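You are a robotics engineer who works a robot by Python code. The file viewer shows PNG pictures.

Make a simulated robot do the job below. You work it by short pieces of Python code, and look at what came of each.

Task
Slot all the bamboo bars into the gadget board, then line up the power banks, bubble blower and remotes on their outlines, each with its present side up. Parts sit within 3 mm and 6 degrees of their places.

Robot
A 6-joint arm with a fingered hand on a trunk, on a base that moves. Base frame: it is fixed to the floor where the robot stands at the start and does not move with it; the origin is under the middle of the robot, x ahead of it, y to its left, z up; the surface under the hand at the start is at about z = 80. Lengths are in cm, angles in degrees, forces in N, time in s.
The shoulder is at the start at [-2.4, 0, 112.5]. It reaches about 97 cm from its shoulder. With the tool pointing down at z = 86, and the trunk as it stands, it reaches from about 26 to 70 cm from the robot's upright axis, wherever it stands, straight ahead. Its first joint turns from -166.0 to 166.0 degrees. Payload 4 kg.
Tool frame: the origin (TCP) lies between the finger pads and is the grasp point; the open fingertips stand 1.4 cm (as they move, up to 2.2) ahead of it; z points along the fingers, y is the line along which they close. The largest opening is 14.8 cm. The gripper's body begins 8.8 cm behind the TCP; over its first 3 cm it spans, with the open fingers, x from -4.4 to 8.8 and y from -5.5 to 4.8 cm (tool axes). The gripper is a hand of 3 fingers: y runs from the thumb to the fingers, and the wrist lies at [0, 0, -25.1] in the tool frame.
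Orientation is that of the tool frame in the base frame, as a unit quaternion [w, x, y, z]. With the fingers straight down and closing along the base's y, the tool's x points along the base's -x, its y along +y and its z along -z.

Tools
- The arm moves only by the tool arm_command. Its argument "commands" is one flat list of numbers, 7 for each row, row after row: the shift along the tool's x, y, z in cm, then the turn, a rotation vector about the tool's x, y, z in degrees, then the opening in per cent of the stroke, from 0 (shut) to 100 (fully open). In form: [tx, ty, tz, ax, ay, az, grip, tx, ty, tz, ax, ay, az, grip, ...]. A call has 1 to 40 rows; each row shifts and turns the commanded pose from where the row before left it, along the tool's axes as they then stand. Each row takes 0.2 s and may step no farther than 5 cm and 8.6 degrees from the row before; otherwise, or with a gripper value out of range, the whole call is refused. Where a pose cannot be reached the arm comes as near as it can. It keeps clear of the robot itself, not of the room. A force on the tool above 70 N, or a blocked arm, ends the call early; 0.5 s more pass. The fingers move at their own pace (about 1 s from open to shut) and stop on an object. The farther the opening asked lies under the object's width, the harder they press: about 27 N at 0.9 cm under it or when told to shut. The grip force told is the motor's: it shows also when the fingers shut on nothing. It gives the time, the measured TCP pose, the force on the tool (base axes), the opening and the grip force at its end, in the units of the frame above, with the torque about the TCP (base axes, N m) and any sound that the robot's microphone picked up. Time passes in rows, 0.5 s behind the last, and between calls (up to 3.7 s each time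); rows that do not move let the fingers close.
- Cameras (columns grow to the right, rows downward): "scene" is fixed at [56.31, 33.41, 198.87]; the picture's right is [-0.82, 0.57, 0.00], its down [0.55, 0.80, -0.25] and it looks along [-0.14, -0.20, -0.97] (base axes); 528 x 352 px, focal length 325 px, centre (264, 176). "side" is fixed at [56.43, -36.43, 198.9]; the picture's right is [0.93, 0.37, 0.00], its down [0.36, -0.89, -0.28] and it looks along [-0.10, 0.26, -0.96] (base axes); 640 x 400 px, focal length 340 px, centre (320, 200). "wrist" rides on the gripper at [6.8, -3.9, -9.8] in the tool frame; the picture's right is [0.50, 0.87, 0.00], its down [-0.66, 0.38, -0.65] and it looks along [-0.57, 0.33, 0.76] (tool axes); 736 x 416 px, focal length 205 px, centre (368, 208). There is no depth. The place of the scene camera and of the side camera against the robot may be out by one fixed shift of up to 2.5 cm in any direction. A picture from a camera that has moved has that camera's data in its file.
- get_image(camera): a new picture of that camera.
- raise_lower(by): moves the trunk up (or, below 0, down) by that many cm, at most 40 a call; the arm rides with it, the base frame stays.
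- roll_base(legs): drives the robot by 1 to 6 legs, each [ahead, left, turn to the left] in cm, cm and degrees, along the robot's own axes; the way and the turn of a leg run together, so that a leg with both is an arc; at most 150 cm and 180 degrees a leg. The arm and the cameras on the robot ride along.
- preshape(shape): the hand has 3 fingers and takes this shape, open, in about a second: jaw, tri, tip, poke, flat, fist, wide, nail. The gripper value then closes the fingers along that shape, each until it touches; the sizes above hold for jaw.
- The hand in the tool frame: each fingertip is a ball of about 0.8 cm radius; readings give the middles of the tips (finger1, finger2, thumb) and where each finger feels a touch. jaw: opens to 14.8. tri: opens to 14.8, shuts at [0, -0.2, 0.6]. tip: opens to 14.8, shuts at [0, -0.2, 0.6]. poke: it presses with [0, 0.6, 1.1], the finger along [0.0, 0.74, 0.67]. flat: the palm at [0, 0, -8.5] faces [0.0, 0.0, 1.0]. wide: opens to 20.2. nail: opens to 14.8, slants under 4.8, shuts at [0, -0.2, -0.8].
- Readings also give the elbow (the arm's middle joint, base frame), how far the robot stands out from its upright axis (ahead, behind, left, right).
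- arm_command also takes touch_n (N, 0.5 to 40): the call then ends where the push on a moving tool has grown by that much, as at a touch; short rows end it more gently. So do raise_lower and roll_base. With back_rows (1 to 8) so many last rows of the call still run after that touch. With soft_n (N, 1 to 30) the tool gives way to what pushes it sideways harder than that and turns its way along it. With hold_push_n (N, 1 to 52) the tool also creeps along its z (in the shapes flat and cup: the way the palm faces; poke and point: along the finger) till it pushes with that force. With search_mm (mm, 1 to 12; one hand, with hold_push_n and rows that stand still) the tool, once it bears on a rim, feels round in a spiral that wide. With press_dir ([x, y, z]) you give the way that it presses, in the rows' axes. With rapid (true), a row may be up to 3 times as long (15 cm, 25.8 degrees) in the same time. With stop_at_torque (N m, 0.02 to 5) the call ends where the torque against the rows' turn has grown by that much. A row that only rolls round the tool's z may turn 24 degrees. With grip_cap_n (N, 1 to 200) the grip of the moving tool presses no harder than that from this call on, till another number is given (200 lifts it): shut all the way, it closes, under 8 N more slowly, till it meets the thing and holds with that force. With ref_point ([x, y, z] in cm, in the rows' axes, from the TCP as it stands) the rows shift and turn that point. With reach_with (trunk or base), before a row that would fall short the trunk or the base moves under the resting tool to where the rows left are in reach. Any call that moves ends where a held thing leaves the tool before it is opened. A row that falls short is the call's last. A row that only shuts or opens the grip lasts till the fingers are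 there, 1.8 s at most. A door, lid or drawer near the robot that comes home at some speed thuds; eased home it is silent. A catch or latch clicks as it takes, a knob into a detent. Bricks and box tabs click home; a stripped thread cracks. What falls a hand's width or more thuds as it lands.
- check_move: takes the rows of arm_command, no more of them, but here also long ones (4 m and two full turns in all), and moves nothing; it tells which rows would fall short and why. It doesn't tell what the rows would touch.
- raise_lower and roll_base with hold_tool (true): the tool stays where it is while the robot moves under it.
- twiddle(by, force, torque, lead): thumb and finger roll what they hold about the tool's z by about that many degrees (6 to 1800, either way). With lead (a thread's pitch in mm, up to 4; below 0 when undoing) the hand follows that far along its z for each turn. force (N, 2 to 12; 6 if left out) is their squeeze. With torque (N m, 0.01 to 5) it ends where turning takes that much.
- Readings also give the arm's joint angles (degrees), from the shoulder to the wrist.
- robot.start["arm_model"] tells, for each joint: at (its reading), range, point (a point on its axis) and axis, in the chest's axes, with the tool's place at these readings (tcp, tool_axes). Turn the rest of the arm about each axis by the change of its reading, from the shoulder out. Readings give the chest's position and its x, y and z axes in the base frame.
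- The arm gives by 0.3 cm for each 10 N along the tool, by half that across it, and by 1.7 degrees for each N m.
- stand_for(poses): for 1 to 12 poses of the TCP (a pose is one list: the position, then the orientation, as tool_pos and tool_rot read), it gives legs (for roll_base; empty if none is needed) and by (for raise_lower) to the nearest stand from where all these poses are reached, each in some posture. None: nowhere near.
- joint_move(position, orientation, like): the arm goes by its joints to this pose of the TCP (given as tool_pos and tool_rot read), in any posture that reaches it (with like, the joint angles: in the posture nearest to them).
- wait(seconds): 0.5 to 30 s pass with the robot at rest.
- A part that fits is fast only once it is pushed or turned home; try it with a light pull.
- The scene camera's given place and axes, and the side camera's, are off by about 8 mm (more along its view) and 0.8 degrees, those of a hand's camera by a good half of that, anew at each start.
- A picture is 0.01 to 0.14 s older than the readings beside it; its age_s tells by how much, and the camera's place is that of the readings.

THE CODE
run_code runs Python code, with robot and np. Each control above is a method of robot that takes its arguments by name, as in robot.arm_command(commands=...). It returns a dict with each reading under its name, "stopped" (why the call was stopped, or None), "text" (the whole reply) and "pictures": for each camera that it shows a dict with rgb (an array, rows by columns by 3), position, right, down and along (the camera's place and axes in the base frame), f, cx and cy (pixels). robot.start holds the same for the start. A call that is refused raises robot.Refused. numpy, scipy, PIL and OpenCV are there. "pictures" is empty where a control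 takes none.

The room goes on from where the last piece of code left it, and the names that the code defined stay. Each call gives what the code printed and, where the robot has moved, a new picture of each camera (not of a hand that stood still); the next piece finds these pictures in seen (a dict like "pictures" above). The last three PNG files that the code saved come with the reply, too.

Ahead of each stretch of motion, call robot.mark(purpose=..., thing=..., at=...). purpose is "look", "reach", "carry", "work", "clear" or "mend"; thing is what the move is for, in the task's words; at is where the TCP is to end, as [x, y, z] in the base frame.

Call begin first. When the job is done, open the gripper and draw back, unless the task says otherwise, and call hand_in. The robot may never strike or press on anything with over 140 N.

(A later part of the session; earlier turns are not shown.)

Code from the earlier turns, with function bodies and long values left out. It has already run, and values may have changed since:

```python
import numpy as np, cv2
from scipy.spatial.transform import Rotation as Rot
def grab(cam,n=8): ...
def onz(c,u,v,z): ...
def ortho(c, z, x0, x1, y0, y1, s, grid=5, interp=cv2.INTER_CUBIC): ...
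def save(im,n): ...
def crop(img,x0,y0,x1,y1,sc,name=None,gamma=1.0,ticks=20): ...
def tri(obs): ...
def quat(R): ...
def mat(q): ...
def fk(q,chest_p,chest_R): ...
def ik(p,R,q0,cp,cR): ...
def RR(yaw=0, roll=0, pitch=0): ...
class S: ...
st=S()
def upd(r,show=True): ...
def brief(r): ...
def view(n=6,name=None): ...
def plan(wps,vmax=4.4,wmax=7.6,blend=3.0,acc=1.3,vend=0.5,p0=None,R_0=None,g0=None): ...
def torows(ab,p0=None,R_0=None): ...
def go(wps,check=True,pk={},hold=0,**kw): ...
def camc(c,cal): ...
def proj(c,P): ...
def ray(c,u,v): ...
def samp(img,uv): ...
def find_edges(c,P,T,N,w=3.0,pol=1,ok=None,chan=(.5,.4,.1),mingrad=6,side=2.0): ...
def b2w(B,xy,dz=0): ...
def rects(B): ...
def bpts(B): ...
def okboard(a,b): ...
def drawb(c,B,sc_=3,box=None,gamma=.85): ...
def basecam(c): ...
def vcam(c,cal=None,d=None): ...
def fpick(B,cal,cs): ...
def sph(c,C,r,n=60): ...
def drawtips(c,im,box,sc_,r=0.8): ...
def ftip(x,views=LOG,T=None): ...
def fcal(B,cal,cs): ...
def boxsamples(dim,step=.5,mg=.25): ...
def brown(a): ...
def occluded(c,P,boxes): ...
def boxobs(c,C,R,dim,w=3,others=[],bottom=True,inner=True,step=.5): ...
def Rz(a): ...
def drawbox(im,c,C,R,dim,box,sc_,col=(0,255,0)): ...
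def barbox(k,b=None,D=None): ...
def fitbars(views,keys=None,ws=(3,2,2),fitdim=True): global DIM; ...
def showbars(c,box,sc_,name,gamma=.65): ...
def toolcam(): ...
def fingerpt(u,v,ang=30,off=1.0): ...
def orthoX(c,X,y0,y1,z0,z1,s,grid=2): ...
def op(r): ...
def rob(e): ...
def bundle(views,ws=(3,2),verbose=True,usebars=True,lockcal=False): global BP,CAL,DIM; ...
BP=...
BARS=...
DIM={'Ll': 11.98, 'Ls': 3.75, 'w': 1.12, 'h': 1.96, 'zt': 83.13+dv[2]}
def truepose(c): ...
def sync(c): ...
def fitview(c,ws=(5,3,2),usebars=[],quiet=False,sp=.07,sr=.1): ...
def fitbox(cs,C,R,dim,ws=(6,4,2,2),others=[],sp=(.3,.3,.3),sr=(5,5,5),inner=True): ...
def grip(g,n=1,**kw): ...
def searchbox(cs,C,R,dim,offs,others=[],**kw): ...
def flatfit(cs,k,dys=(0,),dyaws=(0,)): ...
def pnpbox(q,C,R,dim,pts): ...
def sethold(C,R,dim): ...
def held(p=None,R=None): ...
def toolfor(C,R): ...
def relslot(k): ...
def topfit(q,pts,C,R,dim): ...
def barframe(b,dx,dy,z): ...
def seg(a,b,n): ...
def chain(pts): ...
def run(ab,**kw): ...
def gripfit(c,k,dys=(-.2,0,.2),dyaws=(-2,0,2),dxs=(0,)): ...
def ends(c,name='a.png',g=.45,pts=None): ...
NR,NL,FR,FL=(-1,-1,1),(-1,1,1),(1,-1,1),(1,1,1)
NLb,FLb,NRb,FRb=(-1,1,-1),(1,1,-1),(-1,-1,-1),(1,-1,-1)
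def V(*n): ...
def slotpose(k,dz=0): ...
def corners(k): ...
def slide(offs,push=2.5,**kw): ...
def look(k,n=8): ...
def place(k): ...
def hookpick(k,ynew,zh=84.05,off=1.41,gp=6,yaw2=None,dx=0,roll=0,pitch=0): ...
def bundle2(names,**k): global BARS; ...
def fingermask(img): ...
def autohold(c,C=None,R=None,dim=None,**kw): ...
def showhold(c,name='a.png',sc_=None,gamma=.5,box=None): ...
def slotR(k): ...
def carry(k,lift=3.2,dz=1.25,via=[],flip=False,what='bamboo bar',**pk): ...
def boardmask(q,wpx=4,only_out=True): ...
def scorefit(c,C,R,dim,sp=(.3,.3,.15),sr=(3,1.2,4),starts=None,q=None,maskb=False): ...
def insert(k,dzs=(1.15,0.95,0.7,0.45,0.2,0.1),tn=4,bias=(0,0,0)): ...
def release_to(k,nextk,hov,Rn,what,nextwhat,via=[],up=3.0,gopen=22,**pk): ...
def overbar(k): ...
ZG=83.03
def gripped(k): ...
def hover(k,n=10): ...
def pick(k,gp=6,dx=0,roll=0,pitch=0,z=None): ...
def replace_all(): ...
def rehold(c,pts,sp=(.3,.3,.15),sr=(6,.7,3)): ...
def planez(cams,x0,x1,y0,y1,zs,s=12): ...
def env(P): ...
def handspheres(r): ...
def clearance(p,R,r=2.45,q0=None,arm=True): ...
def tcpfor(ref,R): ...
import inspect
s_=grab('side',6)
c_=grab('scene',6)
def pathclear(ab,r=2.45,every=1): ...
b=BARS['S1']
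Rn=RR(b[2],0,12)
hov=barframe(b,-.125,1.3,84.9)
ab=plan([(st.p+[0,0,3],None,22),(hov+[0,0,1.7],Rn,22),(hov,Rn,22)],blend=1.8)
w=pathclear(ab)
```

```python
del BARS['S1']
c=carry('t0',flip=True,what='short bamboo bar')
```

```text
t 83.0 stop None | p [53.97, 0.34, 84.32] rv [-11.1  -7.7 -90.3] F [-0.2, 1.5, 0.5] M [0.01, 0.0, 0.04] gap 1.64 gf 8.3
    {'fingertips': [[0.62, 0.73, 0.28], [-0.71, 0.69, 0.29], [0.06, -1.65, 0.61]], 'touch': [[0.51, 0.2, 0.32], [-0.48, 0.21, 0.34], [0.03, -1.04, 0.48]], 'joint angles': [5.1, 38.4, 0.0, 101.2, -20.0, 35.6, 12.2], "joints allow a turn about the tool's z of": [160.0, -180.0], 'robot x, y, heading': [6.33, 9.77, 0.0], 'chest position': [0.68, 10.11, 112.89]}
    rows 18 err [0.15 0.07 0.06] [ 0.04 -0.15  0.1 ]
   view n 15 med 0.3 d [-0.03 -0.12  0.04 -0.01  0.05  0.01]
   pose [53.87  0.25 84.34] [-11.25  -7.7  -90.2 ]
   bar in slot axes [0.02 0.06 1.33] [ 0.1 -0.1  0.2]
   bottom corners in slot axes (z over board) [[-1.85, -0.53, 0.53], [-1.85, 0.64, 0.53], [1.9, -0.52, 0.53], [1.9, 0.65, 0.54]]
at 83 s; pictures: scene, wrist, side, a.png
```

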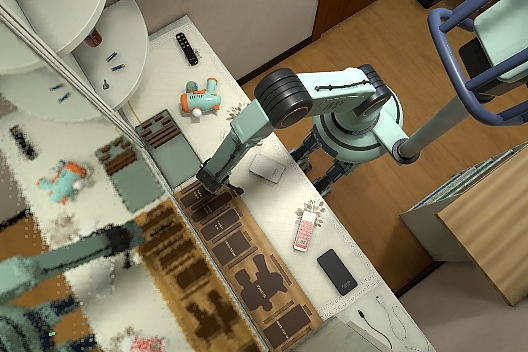

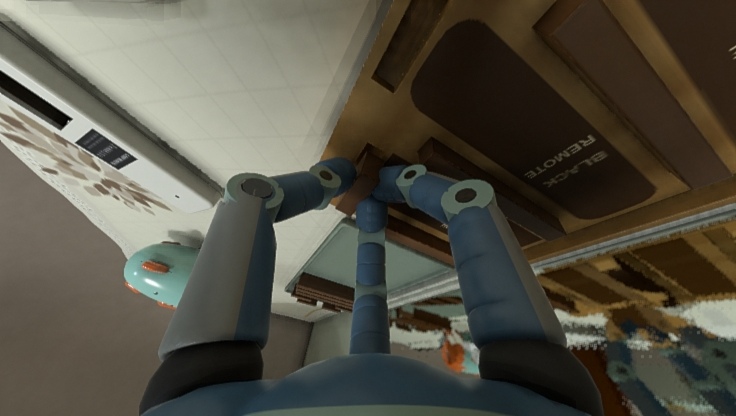

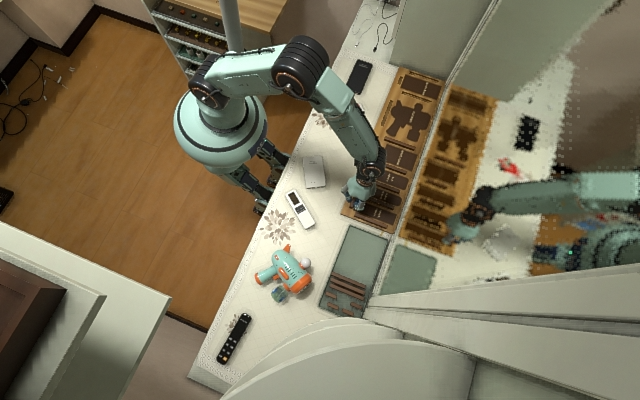

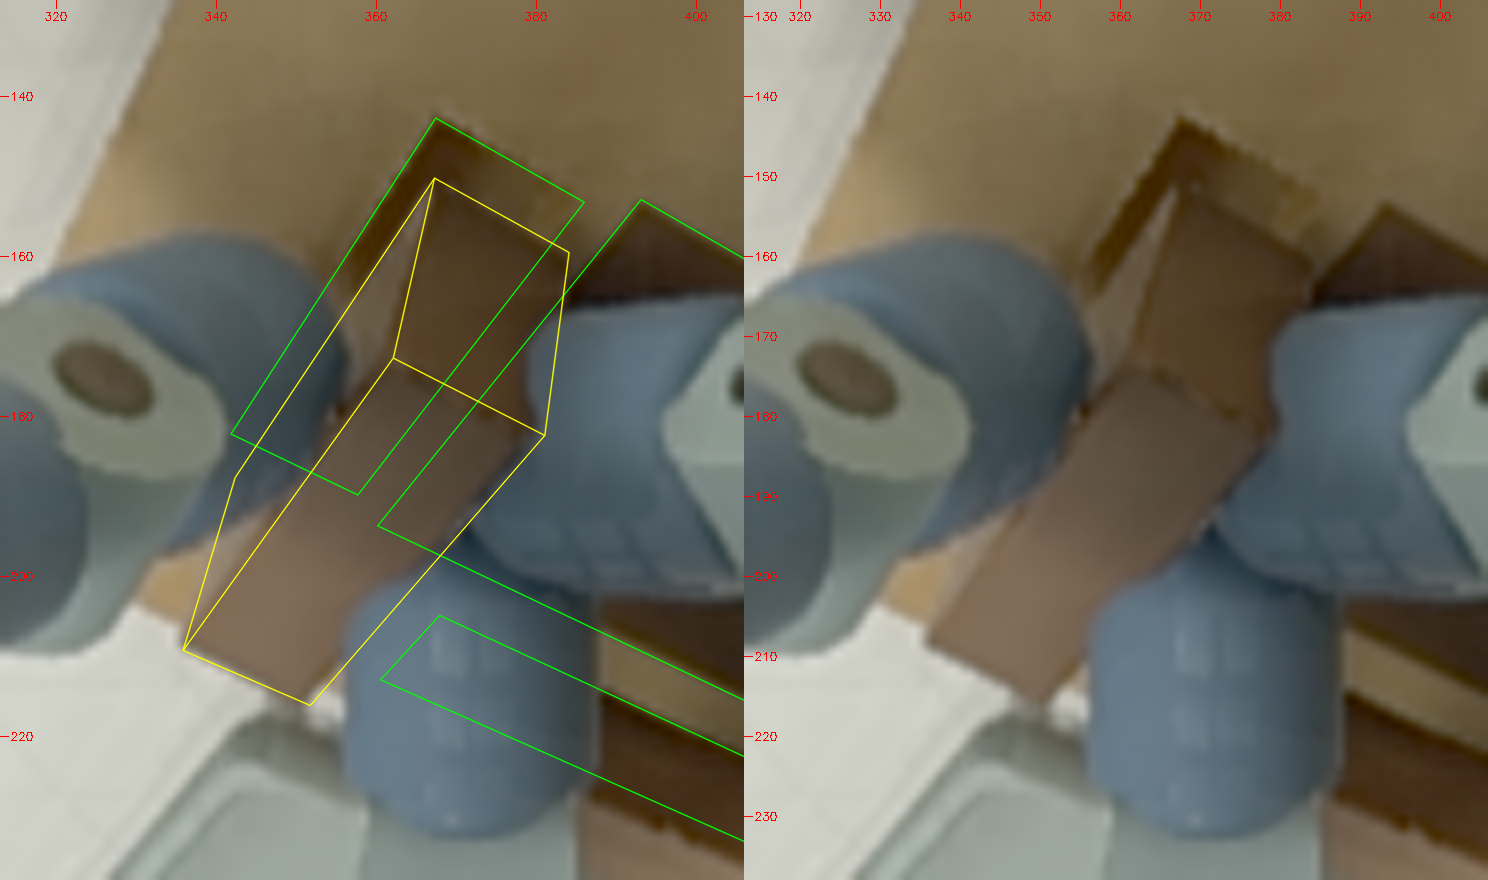

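```python
def px(X,Y,box=(313,128),sc=8,off=744): return (box[0]+(X-off)/sc,box[1]+Y/sc)
rehold(c,[(NRb,px(1180,190)),(NLb,px(1312,265)),(NR,px(1128,365)),(NL,px(1278,435)),(FR,px(925,642)),(FL,px(1043,705))],sr=(6,2,3))
relslot('t0');corners('t0');showhold(c)
save(drawb(vcam(c),BP,3,(300,0,736,280),.4),'b.png')
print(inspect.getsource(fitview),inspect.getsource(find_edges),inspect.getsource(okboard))
```

```text
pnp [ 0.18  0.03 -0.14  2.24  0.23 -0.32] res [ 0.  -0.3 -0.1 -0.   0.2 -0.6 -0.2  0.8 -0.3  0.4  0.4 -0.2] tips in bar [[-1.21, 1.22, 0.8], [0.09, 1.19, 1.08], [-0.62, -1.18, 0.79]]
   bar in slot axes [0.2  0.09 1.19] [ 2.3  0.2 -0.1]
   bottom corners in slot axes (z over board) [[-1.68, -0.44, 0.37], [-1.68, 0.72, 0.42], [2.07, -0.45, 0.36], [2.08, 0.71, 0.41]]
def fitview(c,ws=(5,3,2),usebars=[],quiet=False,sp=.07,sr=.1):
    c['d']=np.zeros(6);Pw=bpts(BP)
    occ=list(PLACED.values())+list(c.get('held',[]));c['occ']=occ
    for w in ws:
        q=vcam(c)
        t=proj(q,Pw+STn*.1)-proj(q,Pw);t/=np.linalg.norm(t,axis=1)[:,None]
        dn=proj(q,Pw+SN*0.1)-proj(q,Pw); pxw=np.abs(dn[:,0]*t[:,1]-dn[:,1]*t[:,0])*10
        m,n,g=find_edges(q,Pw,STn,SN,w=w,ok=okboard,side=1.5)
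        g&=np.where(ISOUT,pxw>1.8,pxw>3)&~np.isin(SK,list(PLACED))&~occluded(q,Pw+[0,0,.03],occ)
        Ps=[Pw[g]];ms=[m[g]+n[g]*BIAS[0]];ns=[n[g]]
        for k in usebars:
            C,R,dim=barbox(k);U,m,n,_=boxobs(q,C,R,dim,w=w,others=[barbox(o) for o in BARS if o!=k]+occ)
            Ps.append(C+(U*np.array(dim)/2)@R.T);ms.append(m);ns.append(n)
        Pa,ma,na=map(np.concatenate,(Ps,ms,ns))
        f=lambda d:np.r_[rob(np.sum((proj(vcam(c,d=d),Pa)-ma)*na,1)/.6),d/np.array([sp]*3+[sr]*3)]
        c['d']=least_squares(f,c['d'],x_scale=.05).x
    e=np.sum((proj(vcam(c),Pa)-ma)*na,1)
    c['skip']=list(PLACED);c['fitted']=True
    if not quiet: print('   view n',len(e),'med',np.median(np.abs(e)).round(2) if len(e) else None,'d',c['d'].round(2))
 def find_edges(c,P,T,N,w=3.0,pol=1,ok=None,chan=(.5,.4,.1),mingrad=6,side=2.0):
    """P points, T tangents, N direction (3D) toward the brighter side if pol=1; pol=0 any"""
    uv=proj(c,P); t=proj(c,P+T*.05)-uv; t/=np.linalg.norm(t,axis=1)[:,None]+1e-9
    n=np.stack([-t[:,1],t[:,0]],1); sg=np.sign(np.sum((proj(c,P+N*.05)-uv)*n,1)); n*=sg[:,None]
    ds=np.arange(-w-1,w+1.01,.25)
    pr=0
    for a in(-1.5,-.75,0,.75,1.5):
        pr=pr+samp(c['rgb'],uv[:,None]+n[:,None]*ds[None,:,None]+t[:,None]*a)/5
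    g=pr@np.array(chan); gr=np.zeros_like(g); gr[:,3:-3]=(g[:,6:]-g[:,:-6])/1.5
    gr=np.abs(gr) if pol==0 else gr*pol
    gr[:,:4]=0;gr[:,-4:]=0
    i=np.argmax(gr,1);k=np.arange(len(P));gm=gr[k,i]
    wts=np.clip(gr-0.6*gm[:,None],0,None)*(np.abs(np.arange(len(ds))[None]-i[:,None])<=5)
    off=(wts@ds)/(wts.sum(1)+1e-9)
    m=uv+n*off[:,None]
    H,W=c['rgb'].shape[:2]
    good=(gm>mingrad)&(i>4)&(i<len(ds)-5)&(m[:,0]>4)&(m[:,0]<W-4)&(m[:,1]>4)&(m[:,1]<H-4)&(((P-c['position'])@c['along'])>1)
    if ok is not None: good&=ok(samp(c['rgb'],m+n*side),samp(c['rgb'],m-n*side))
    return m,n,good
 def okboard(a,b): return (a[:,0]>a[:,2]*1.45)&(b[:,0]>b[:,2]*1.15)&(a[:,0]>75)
at 83 s; pictures: a.png, b.png
```

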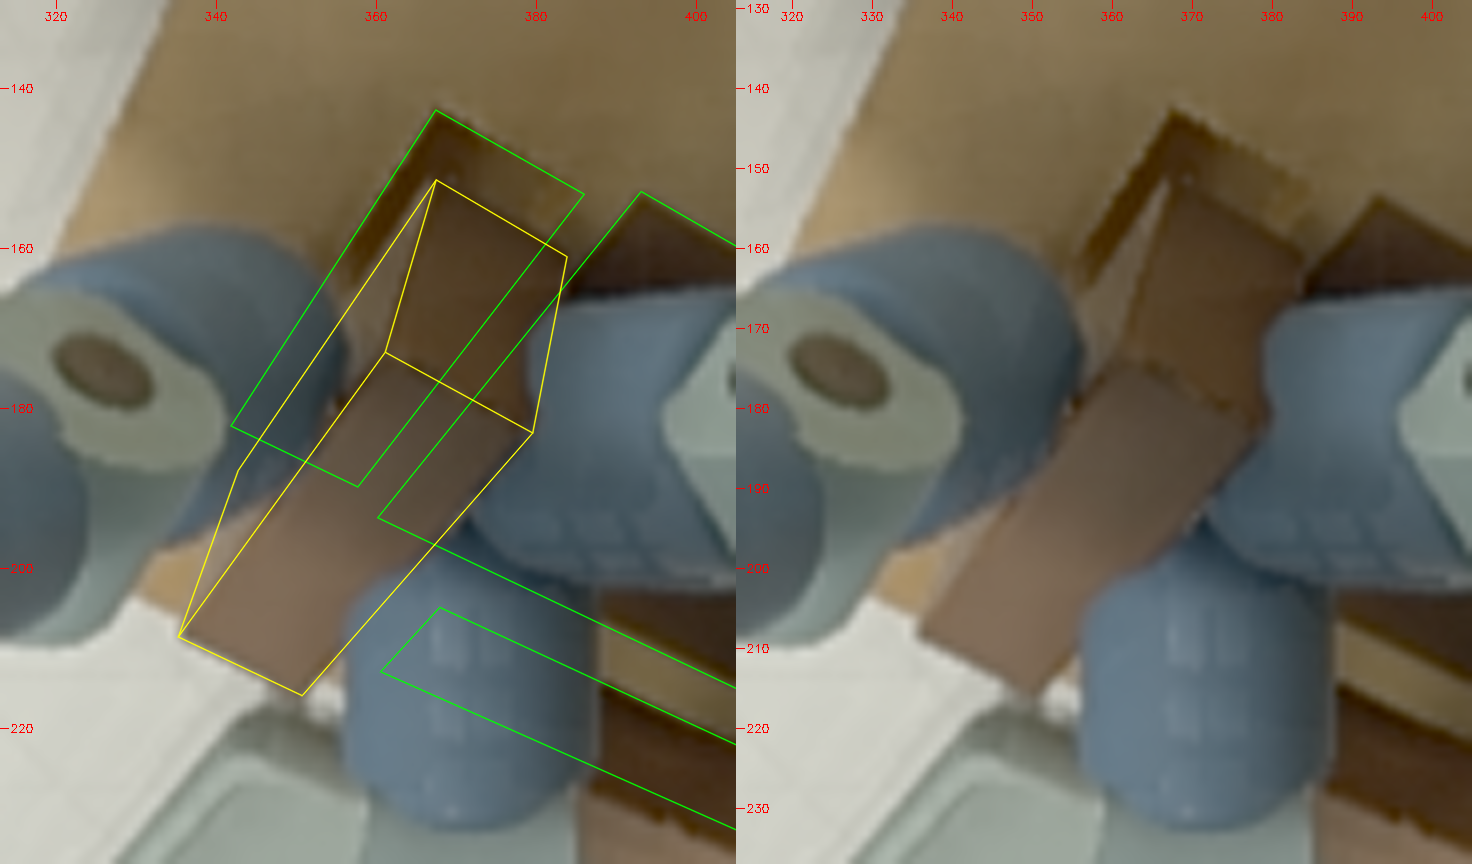

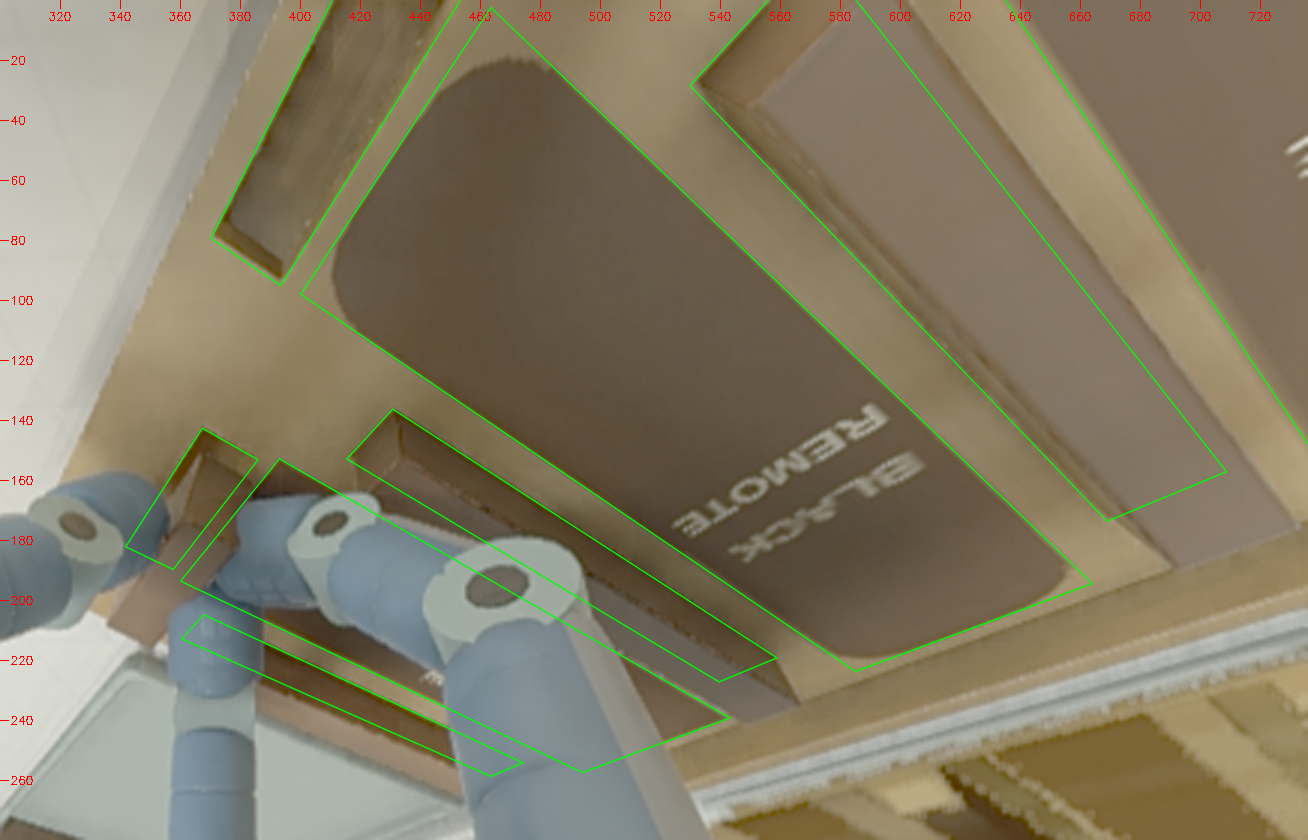

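```python
C,R,dim=held();q=vcam(c);d=C-q['position'];d/=np.linalg.norm(d)
sethold(C-d*0.16,R,dim);relslot('t0')
c=insert('t0',dzs=(1.1,0.9,0.7,0.5,0.35),tn=3)
```

```text
bar in slot axes [0.09 0.06 1.3 ] [ 2.3  0.2 -0.1]
t 84.5 stop stopped in row 5: the force on the tool changed by as much as was asked; the commanded pose now lies on the row's line, as far along as the tool got | p [53.81, 0.45, 83.74] rv [-13.   -6.3 -90. ] F [0.0, 0.3, 2.4] M [0.03, -0.01, -0.02] gap 1.69 gf 7.3
    {'fingertips': [[0.62, 0.73, 0.28], [-0.71, 0.69, 0.29], [-0.04, -1.67, 0.55]], 'touch': [[0.53, 0.34, 0.45], [-0.42, 0.28, 0.37], [-0.01, -1.11, 0.49]], 'joint angles': [4.9, 39.9, 0.0, 99.3, -19.3, 38.2, 11.3], "joints allow a turn about the tool's z of": [160.0, -180.0], 'robot x, y, heading': [6.33, 9.77, 0.0], 'chest position': [0.66, 10.12, 112.89], 'stopped in row 5': "the force on the tool changed by as much as was asked; the commanded pose now lies on the row's line, as far along as the tool got"}
    rows 5 err [-0.05  0.1   0.38]
   view n 8 med 0.06 d [-0.04 -0.08  0.04  0.01  0.02  0.04]
   pose [53.79  0.34 83.83] [-13.02  -6.22 -89.9 ]
   bar in slot axes [ 0.01 -0.06  0.81] [ 0.2 -0.  -0.1]
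   tips z [83.37, 83.64, 83.42]
at 84 s; pictures: scene, wrist, side, a.png
```

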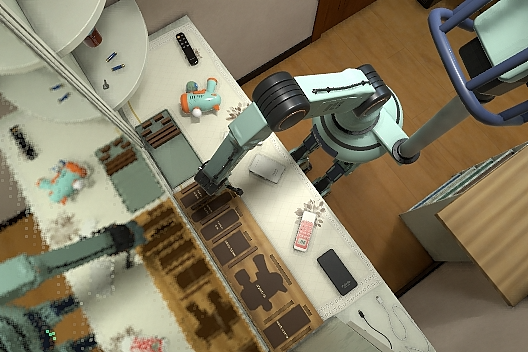

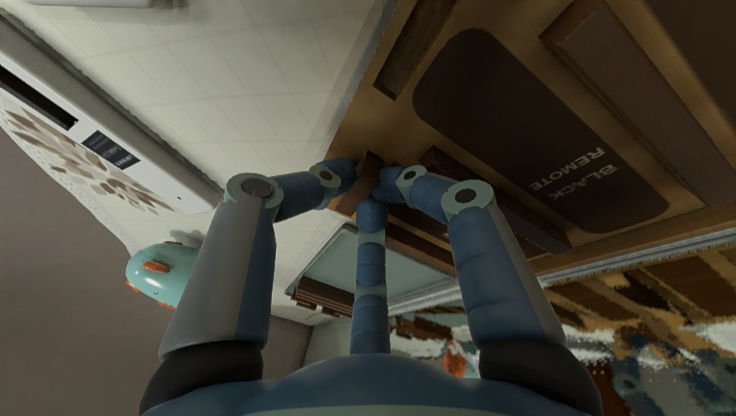

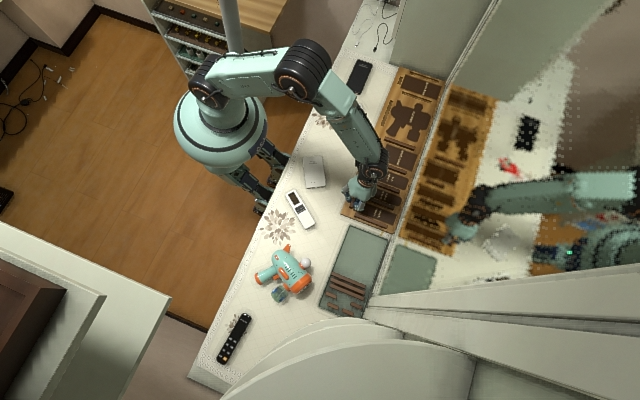

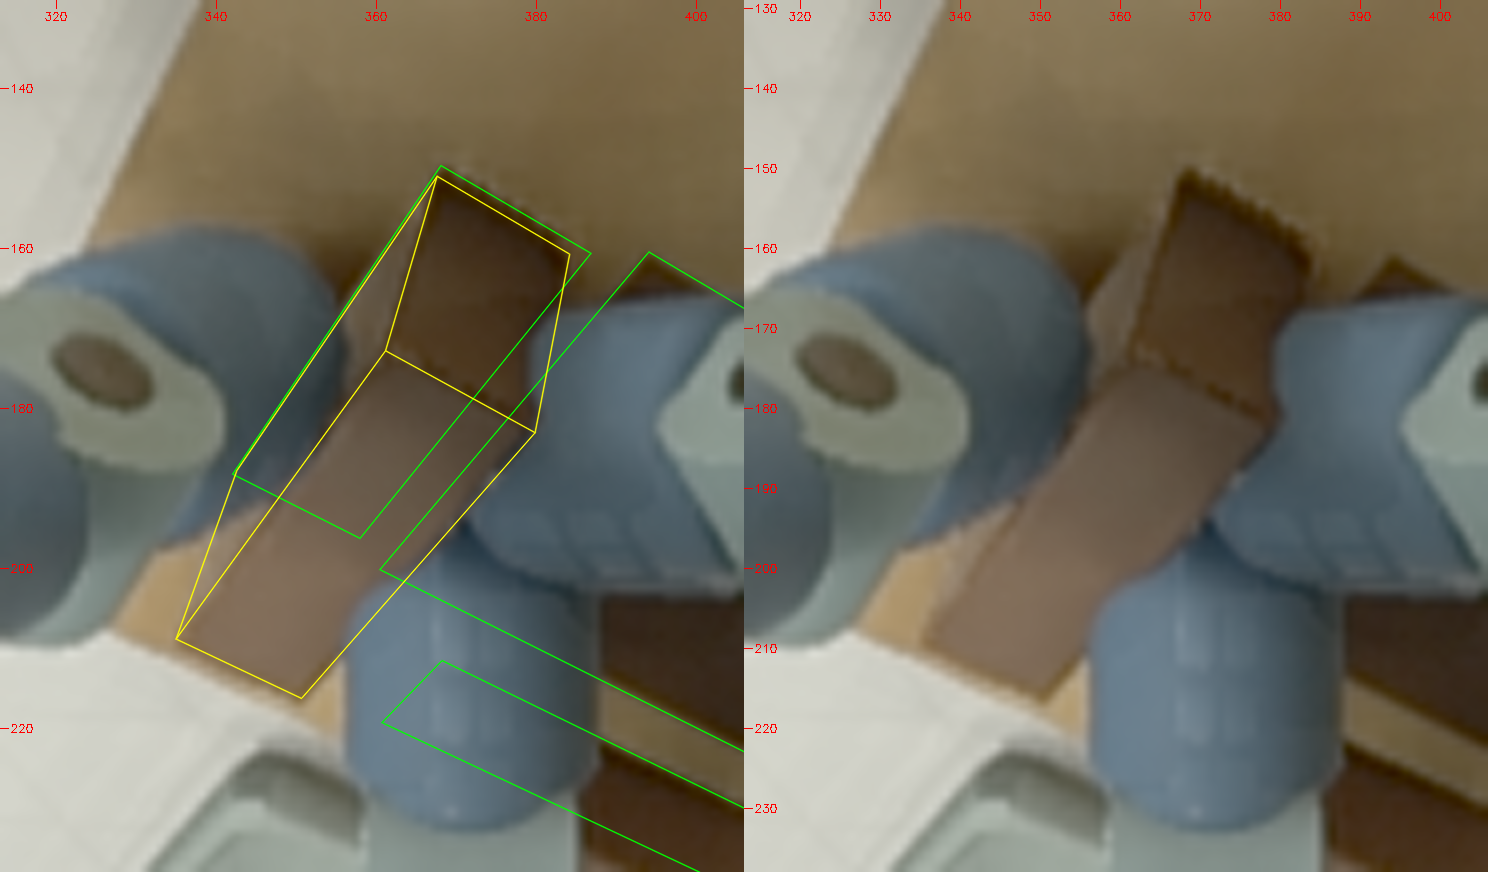

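```python
c=insert('t0',dzs=(0.9,0.85,0.7,0.5,0.35,0.3),tn=3,bias=(0,.03,0))
```

```text
t 85.9 stop stopped in row 5: the force on the tool changed by as much as was asked; the commanded pose now lies on the row's line, as far along as the tool got | p [53.9, 0.31, 83.8] rv [-13.4  -5.9 -89.9] F [0.4, 0.1, 1.1] M [0.02, 0.01, 0.02] gap 1.69 gf 7.8
    {'fingertips': [[0.62, 0.73, 0.28], [-0.71, 0.69, 0.29], [-0.04, -1.67, 0.55]], 'touch': [[0.53, 0.3, 0.42], [-0.45, 0.34, 0.22], [0.0, -1.12, 0.49]], 'joint angles': [4.8, 40.3, 0.0, 98.5, -19.1, 39.3, 11.0], "joints allow a turn about the tool's z of": [160.0, -180.0], 'robot x, y, heading': [6.33, 9.77, 0.0], 'chest position': [0.66, 10.11, 112.89], 'stopped in row 5': "the force on the tool changed by as much as was asked; the commanded pose now lies on the row's line, as far along as the tool got"}
    rows 6 err [ 0.01 -0.04  0.49]
   view n 7 med 0.16 d [-0.07 -0.01  0.07  0.02  0.01  0.06]
   pose [53.82  0.32 83.83] [-13.47  -5.78 -89.78]
   bar in slot axes [ 0.03 -0.04  0.82] [-0.3 -0.  -0.1]
   tips z [83.36, 83.64, 83.44]
at 86 s; pictures: scene, wrist, side, a.png
```

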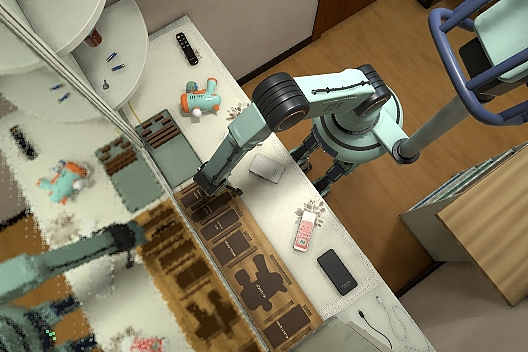

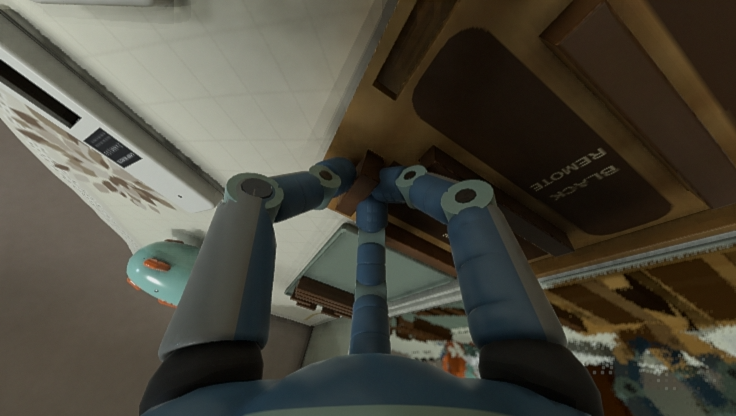

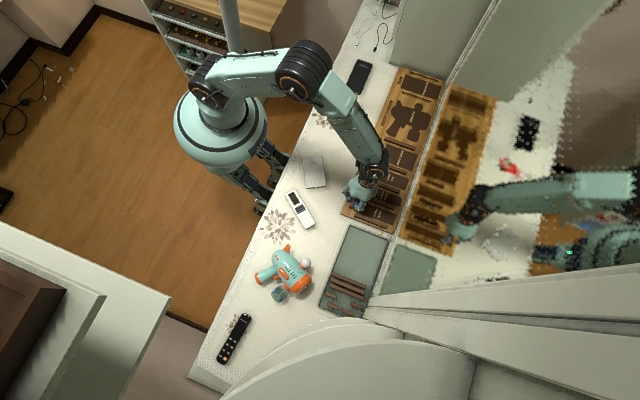

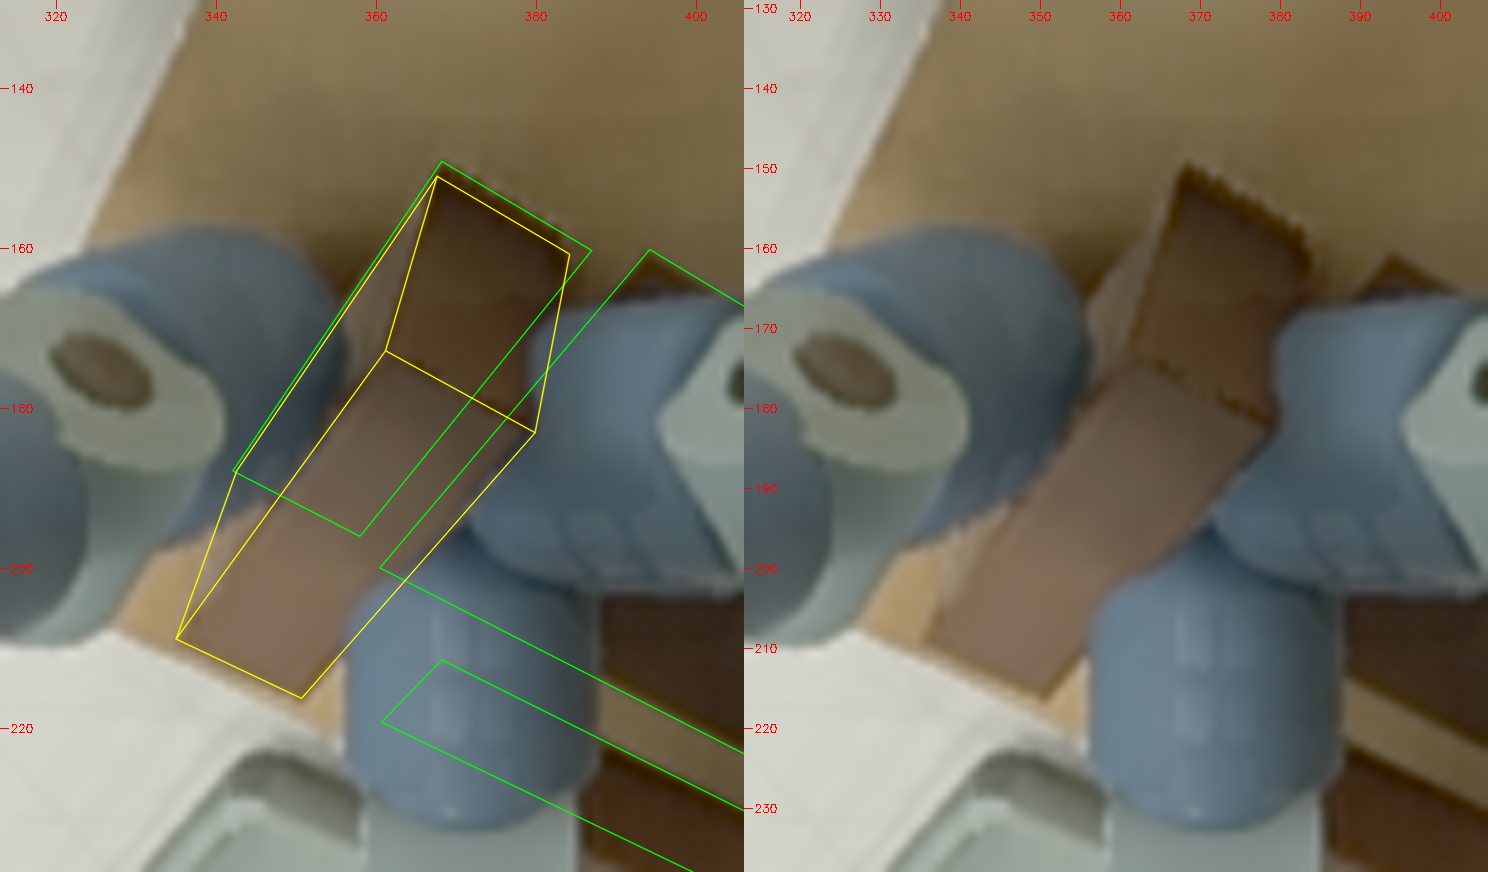

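```python
def okboard(a,b): return (a[:,0]>a[:,2]*1.45)&(b[:,0]>b[:,2]*1.15)&(a[:,0]>45)&(a[:,1]>a[:,0]*.62)
c=view(30,'t0rim');c['held']=[held()];fitview(c);sync(c);relslot('t0');corners('t0')
im=c['rgb'][138:182,346:402]
a=np.clip((im-8)/(75-8),0,1)**.75*255
a=cv2.resize(a.astype(np.float32),None,fx=20,fy=20,interpolation=cv2.INTER_LANCZOS4).clip(0,255).astype(np.uint8)
save(a,'a.png');showhold(c,'b.png')
```

```text
view n 60 med 0.4 d [-0.02  0.01  0.01 -0.2  -0.05 -0.04]
   pose [53.84  0.34 83.78] [-13.63  -5.94 -89.83]
   bar in slot axes [ 0.02 -0.03  0.78] [-0.3 -0.2 -0.1]
   bottom corners in slot axes (z over board) [[-1.85, -0.62, -0.03], [-1.85, 0.55, -0.04], [1.9, -0.62, -0.01], [1.9, 0.54, -0.02]]
at 86 s; pictures: a.png, b.png
```

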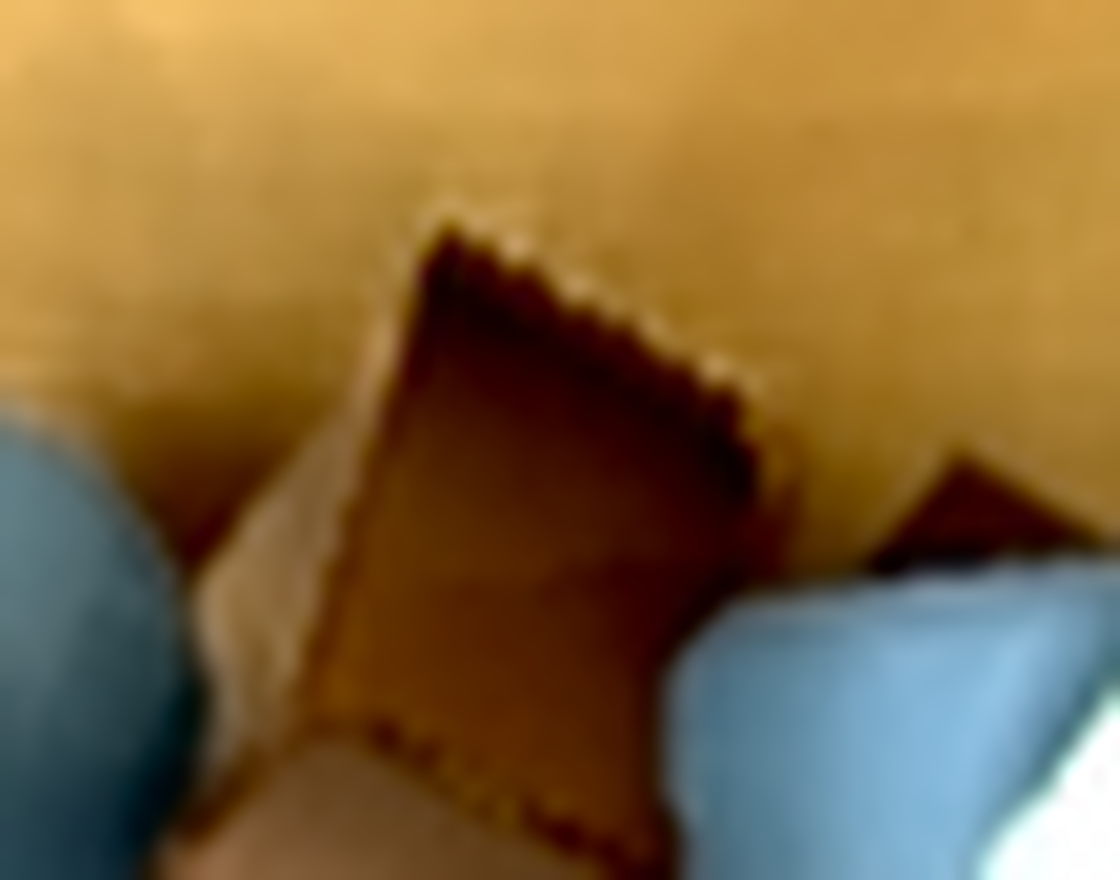

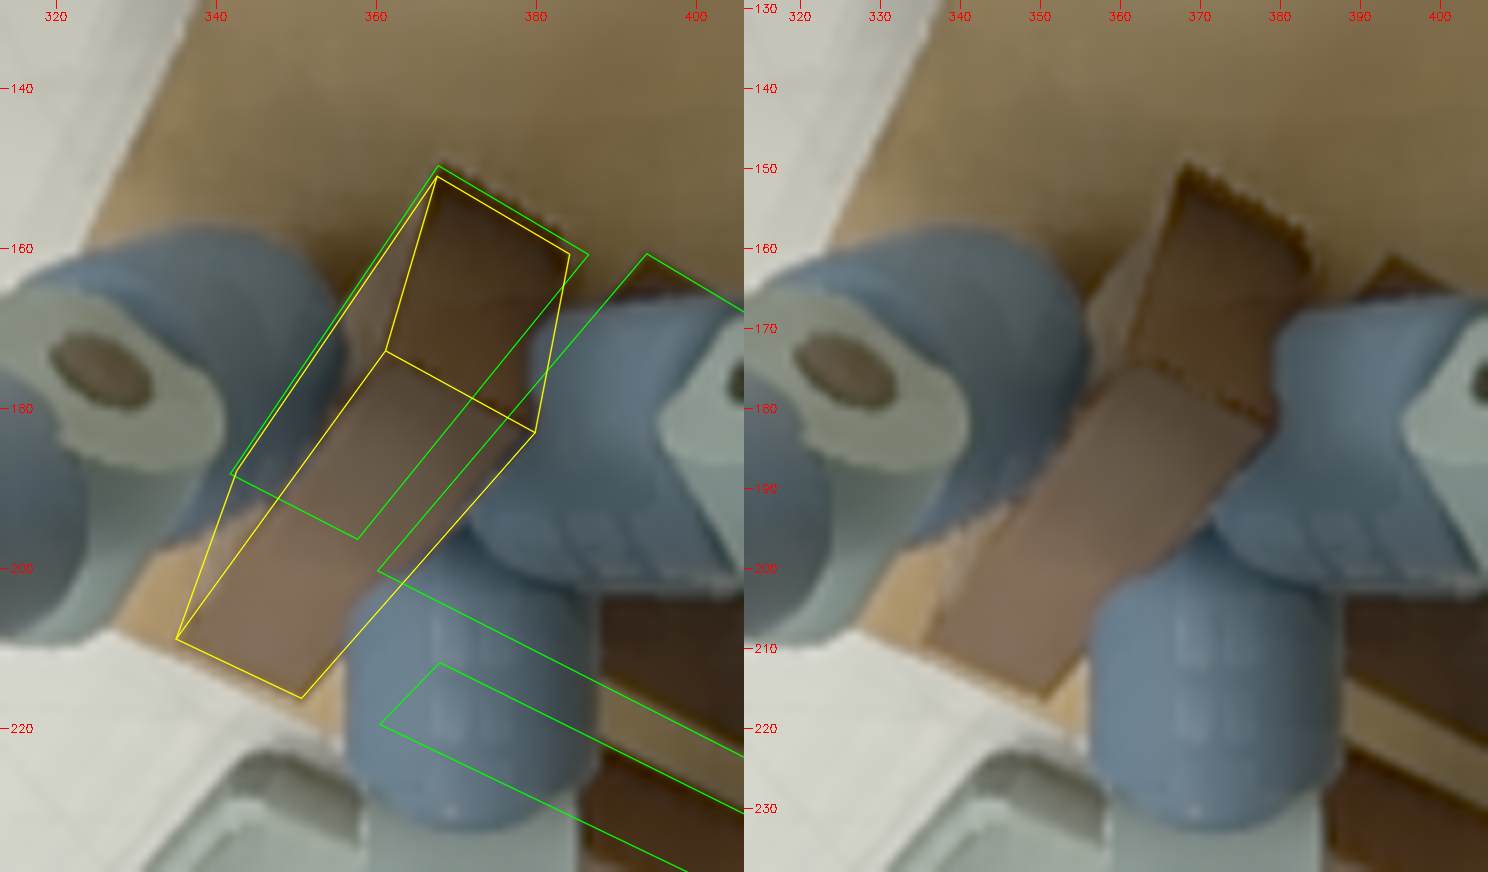

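```python
c=insert('t0',dzs=(1.03,1.0,0.85,0.7,0.5,0.35,0.3),tn=3,bias=(-.02,.065,0))
```

```text
t 87.7 stop stopped in row 6: the force on the tool changed by as much as was asked; the commanded pose now lies on the row's line, as far along as the tool got | p [54.09, 0.4, 83.8] rv [-12.7  -5.7 -89.4] F [0.2, -0.4, 1.9] M [0.04, 0.01, -0.02] gap 1.69 gf 7.8
    {'fingertips': [[0.54, 0.67, 0.32], [-0.71, 0.69, 0.29], [-0.04, -1.67, 0.55]], 'touch': [[0.39, 0.28, 0.42], [-0.59, 0.32, 0.28], [-0.02, -1.15, 0.49]], 'joint angles': [5.0, 40.2, 0.0, 98.6, -18.6, 38.7, 10.0], "joints allow a turn about the tool's z of": [160.0, -180.0], 'robot x, y, heading': [6.33, 9.77, 0.0], 'chest position': [0.66, 10.11, 112.89], 'stopped in row 6': "the force on the tool changed by as much as was asked; the commanded pose now lies on the row's line, as far along as the tool got"}
    rows 7 err [0.17 0.03 0.49]
   view n 61 med 0.36 d [-0.11 -0.04  0.01 -0.19 -0.04 -0.06]
   pose [53.89  0.37 83.76] [-12.97  -5.92 -89.4 ]
   bar in slot axes [-0.02  0.04  0.75] [0.  0.2 0.4]
   tips z [83.29, 83.57, 83.37]
at 88 s; pictures: scene, wrist, side, a.png
```

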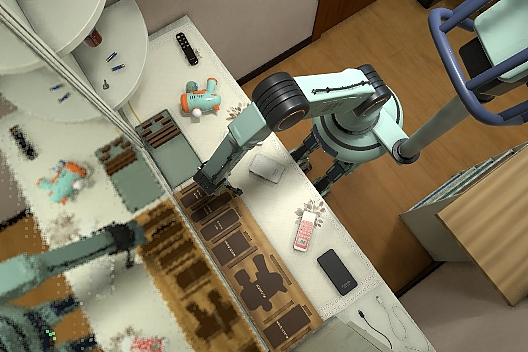

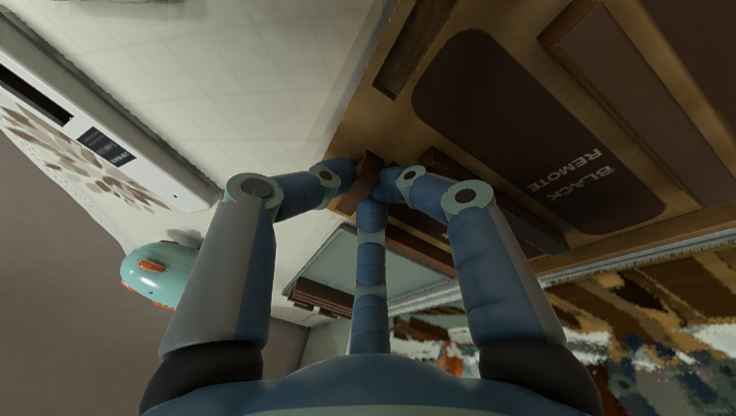

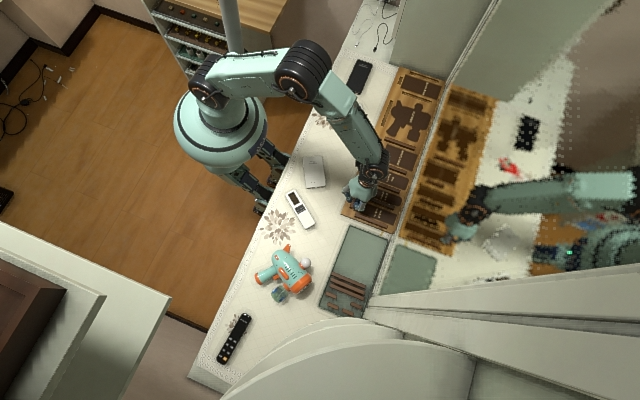

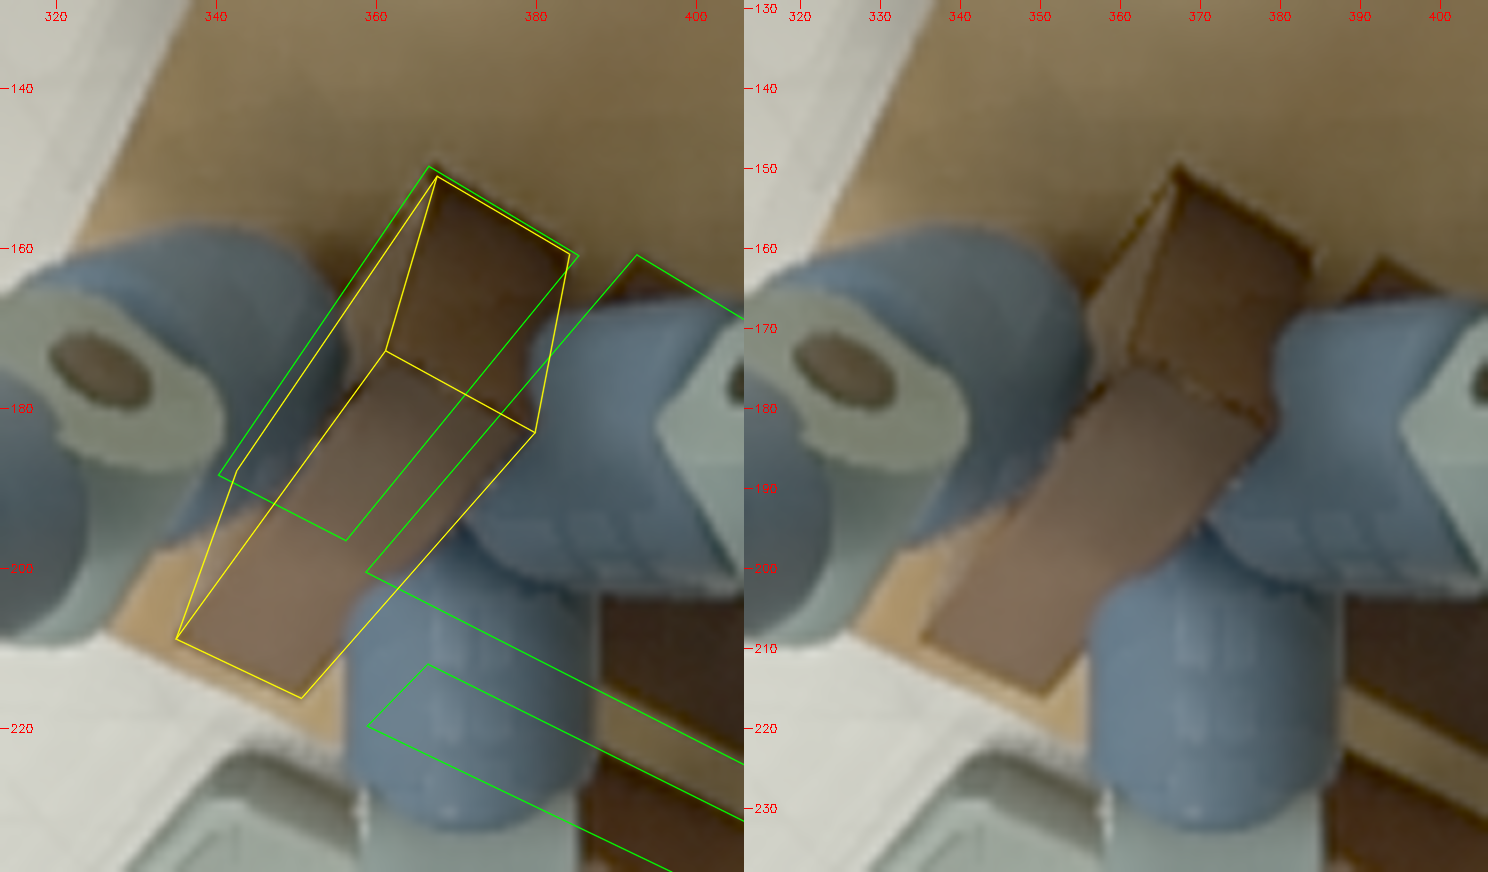

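```python
rs=[robot.get_image(camera='wrist') for i in range(3)]
print(rs[0]['text']);print([k for k in rs[0]])
print([r.get('contact_force') for r in rs],[r.get('moment') for r in rs])
c=view(30,'t0rim2');c['held']=[held()];fitview(c);sync(c)
def zoom(c,box,sc=20,lo=8,hi=75,name='a.png',g=.75):
    im=c['rgb'][box[1]:box[3],box[0]:box[2]]
    a=np.clip((im-lo)/(hi-lo),0,1)**g*255
    a=cv2.resize(a.astype(np.float32),None,fx=sc,fy=sc,interpolation=cv2.INTER_LANCZOS4).clip(0,255).astype(np.uint8)
    if name: save(a,name)
    return a
zoom(c,(326,140,396,224),12,8,110);
```

```text
taken
['stopped', 'text', 'taken', 'pictures']
[None, None, None] [None, None, None]
   view n 61 med 0.28 d [-0.01 -0.02  0.04 -0.15 -0.05 -0.05]
   pose [53.89  0.37 83.77] [-13.04  -5.98 -89.42]
at 88 s; pictures: a.png
```

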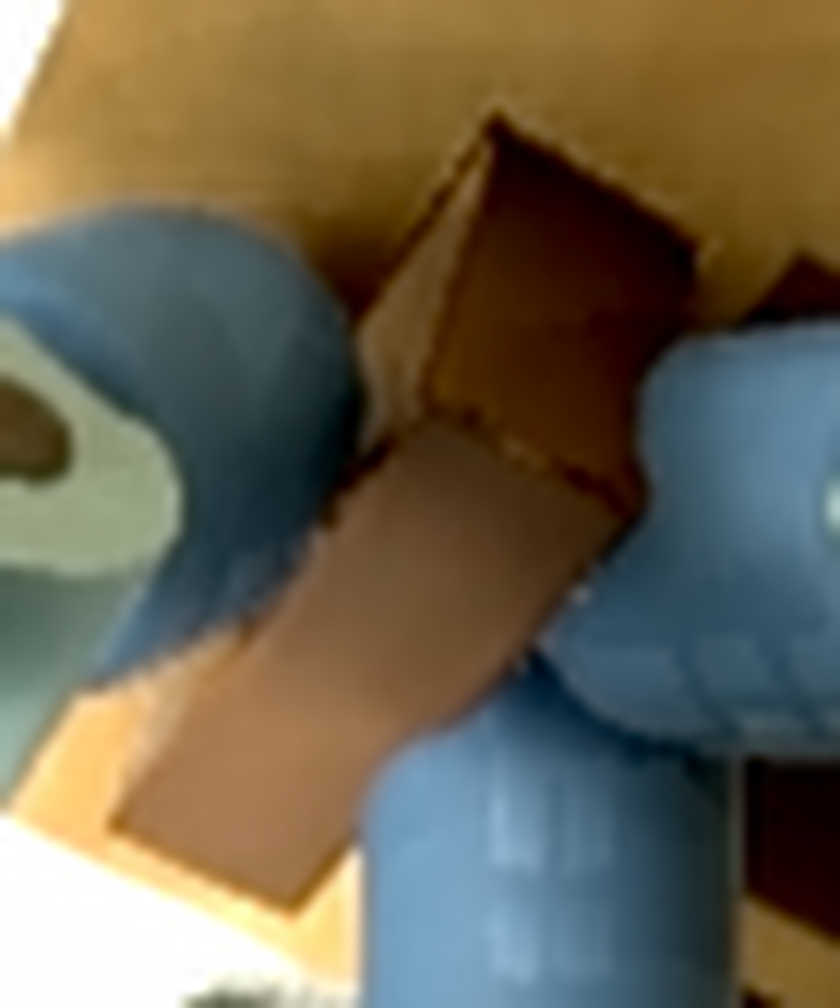

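```python
C,R,dim=held()
for dm in ([3.75,1.165,2.02],[3.8,1.2,2.0]):
    C2,R2=scorefit(c,C,R,np.array(dm),sp=(.15,.15,.02),sr=(3,2,3),starts=[(0,0,0,0,0,0),(0,0,0,0,0,1),(0,0,0,0,0,-1)])
    Cs,Rs=slotpose('t0');Rs=Rs@Rz(180)
    print((Rs.T@(C2-Cs)).round(2),Rot.from_matrix(Rs.T@R2).as_rotvec(degrees=True).round(1),[(Rs.T@(C2+R2@(np.array(u)*dm/2)-Cs)+[0,0,DIM['h']/2-.8]).round(2).tolist() for u in (NRb,NLb,FRb,FLb)])
box=(326,140,396,224);im=zoom(c,box,12,8,110,None);q=vcam(c)
drawbox(im,q,C2,R2,np.array(dm),box,12,(255,255,0))
x0,x1,y0,y1=rects(BP)['t0'];P=np.array([b2w(BP,p) for p in([x0,y0],[x1,y0],[x1,y1],[x0,y1])])
cv2.polylines(im,[((proj(q,P)-box[:2])*12).astype(np.int32)],True,(0,255,0),1)
save(im,'a.png');print(P)
```

```text
scorefit [-0.   -0.01  0.    0.98  0.19  0.46] score 0.699
[-0.02  0.02  0.76] [1.  0.3 0.8] [[-1.9, -0.57, -0.04], [-1.91, 0.59, -0.02], [1.85, -0.52, -0.06], [1.84, 0.65, -0.04]]
   scorefit [ 0.01 -0.    0.    0.85  0.67  0.4 ] score 0.702
[-0.01  0.03  0.76] [0.9 0.8 0.8] [[-1.92, -0.58, -0.01], [-1.94, 0.62, 0.01], [1.88, -0.53, -0.06], [1.86, 0.67, -0.05]]
[[52.6542046  -2.16779917 81.65179912]
 [53.96959158 -2.1678528  81.65179912]
 [53.96975129  1.74929177 81.65179912]
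 [52.65436431  1.7493454  81.65179912]]
at 88 s; pictures: a.png
```

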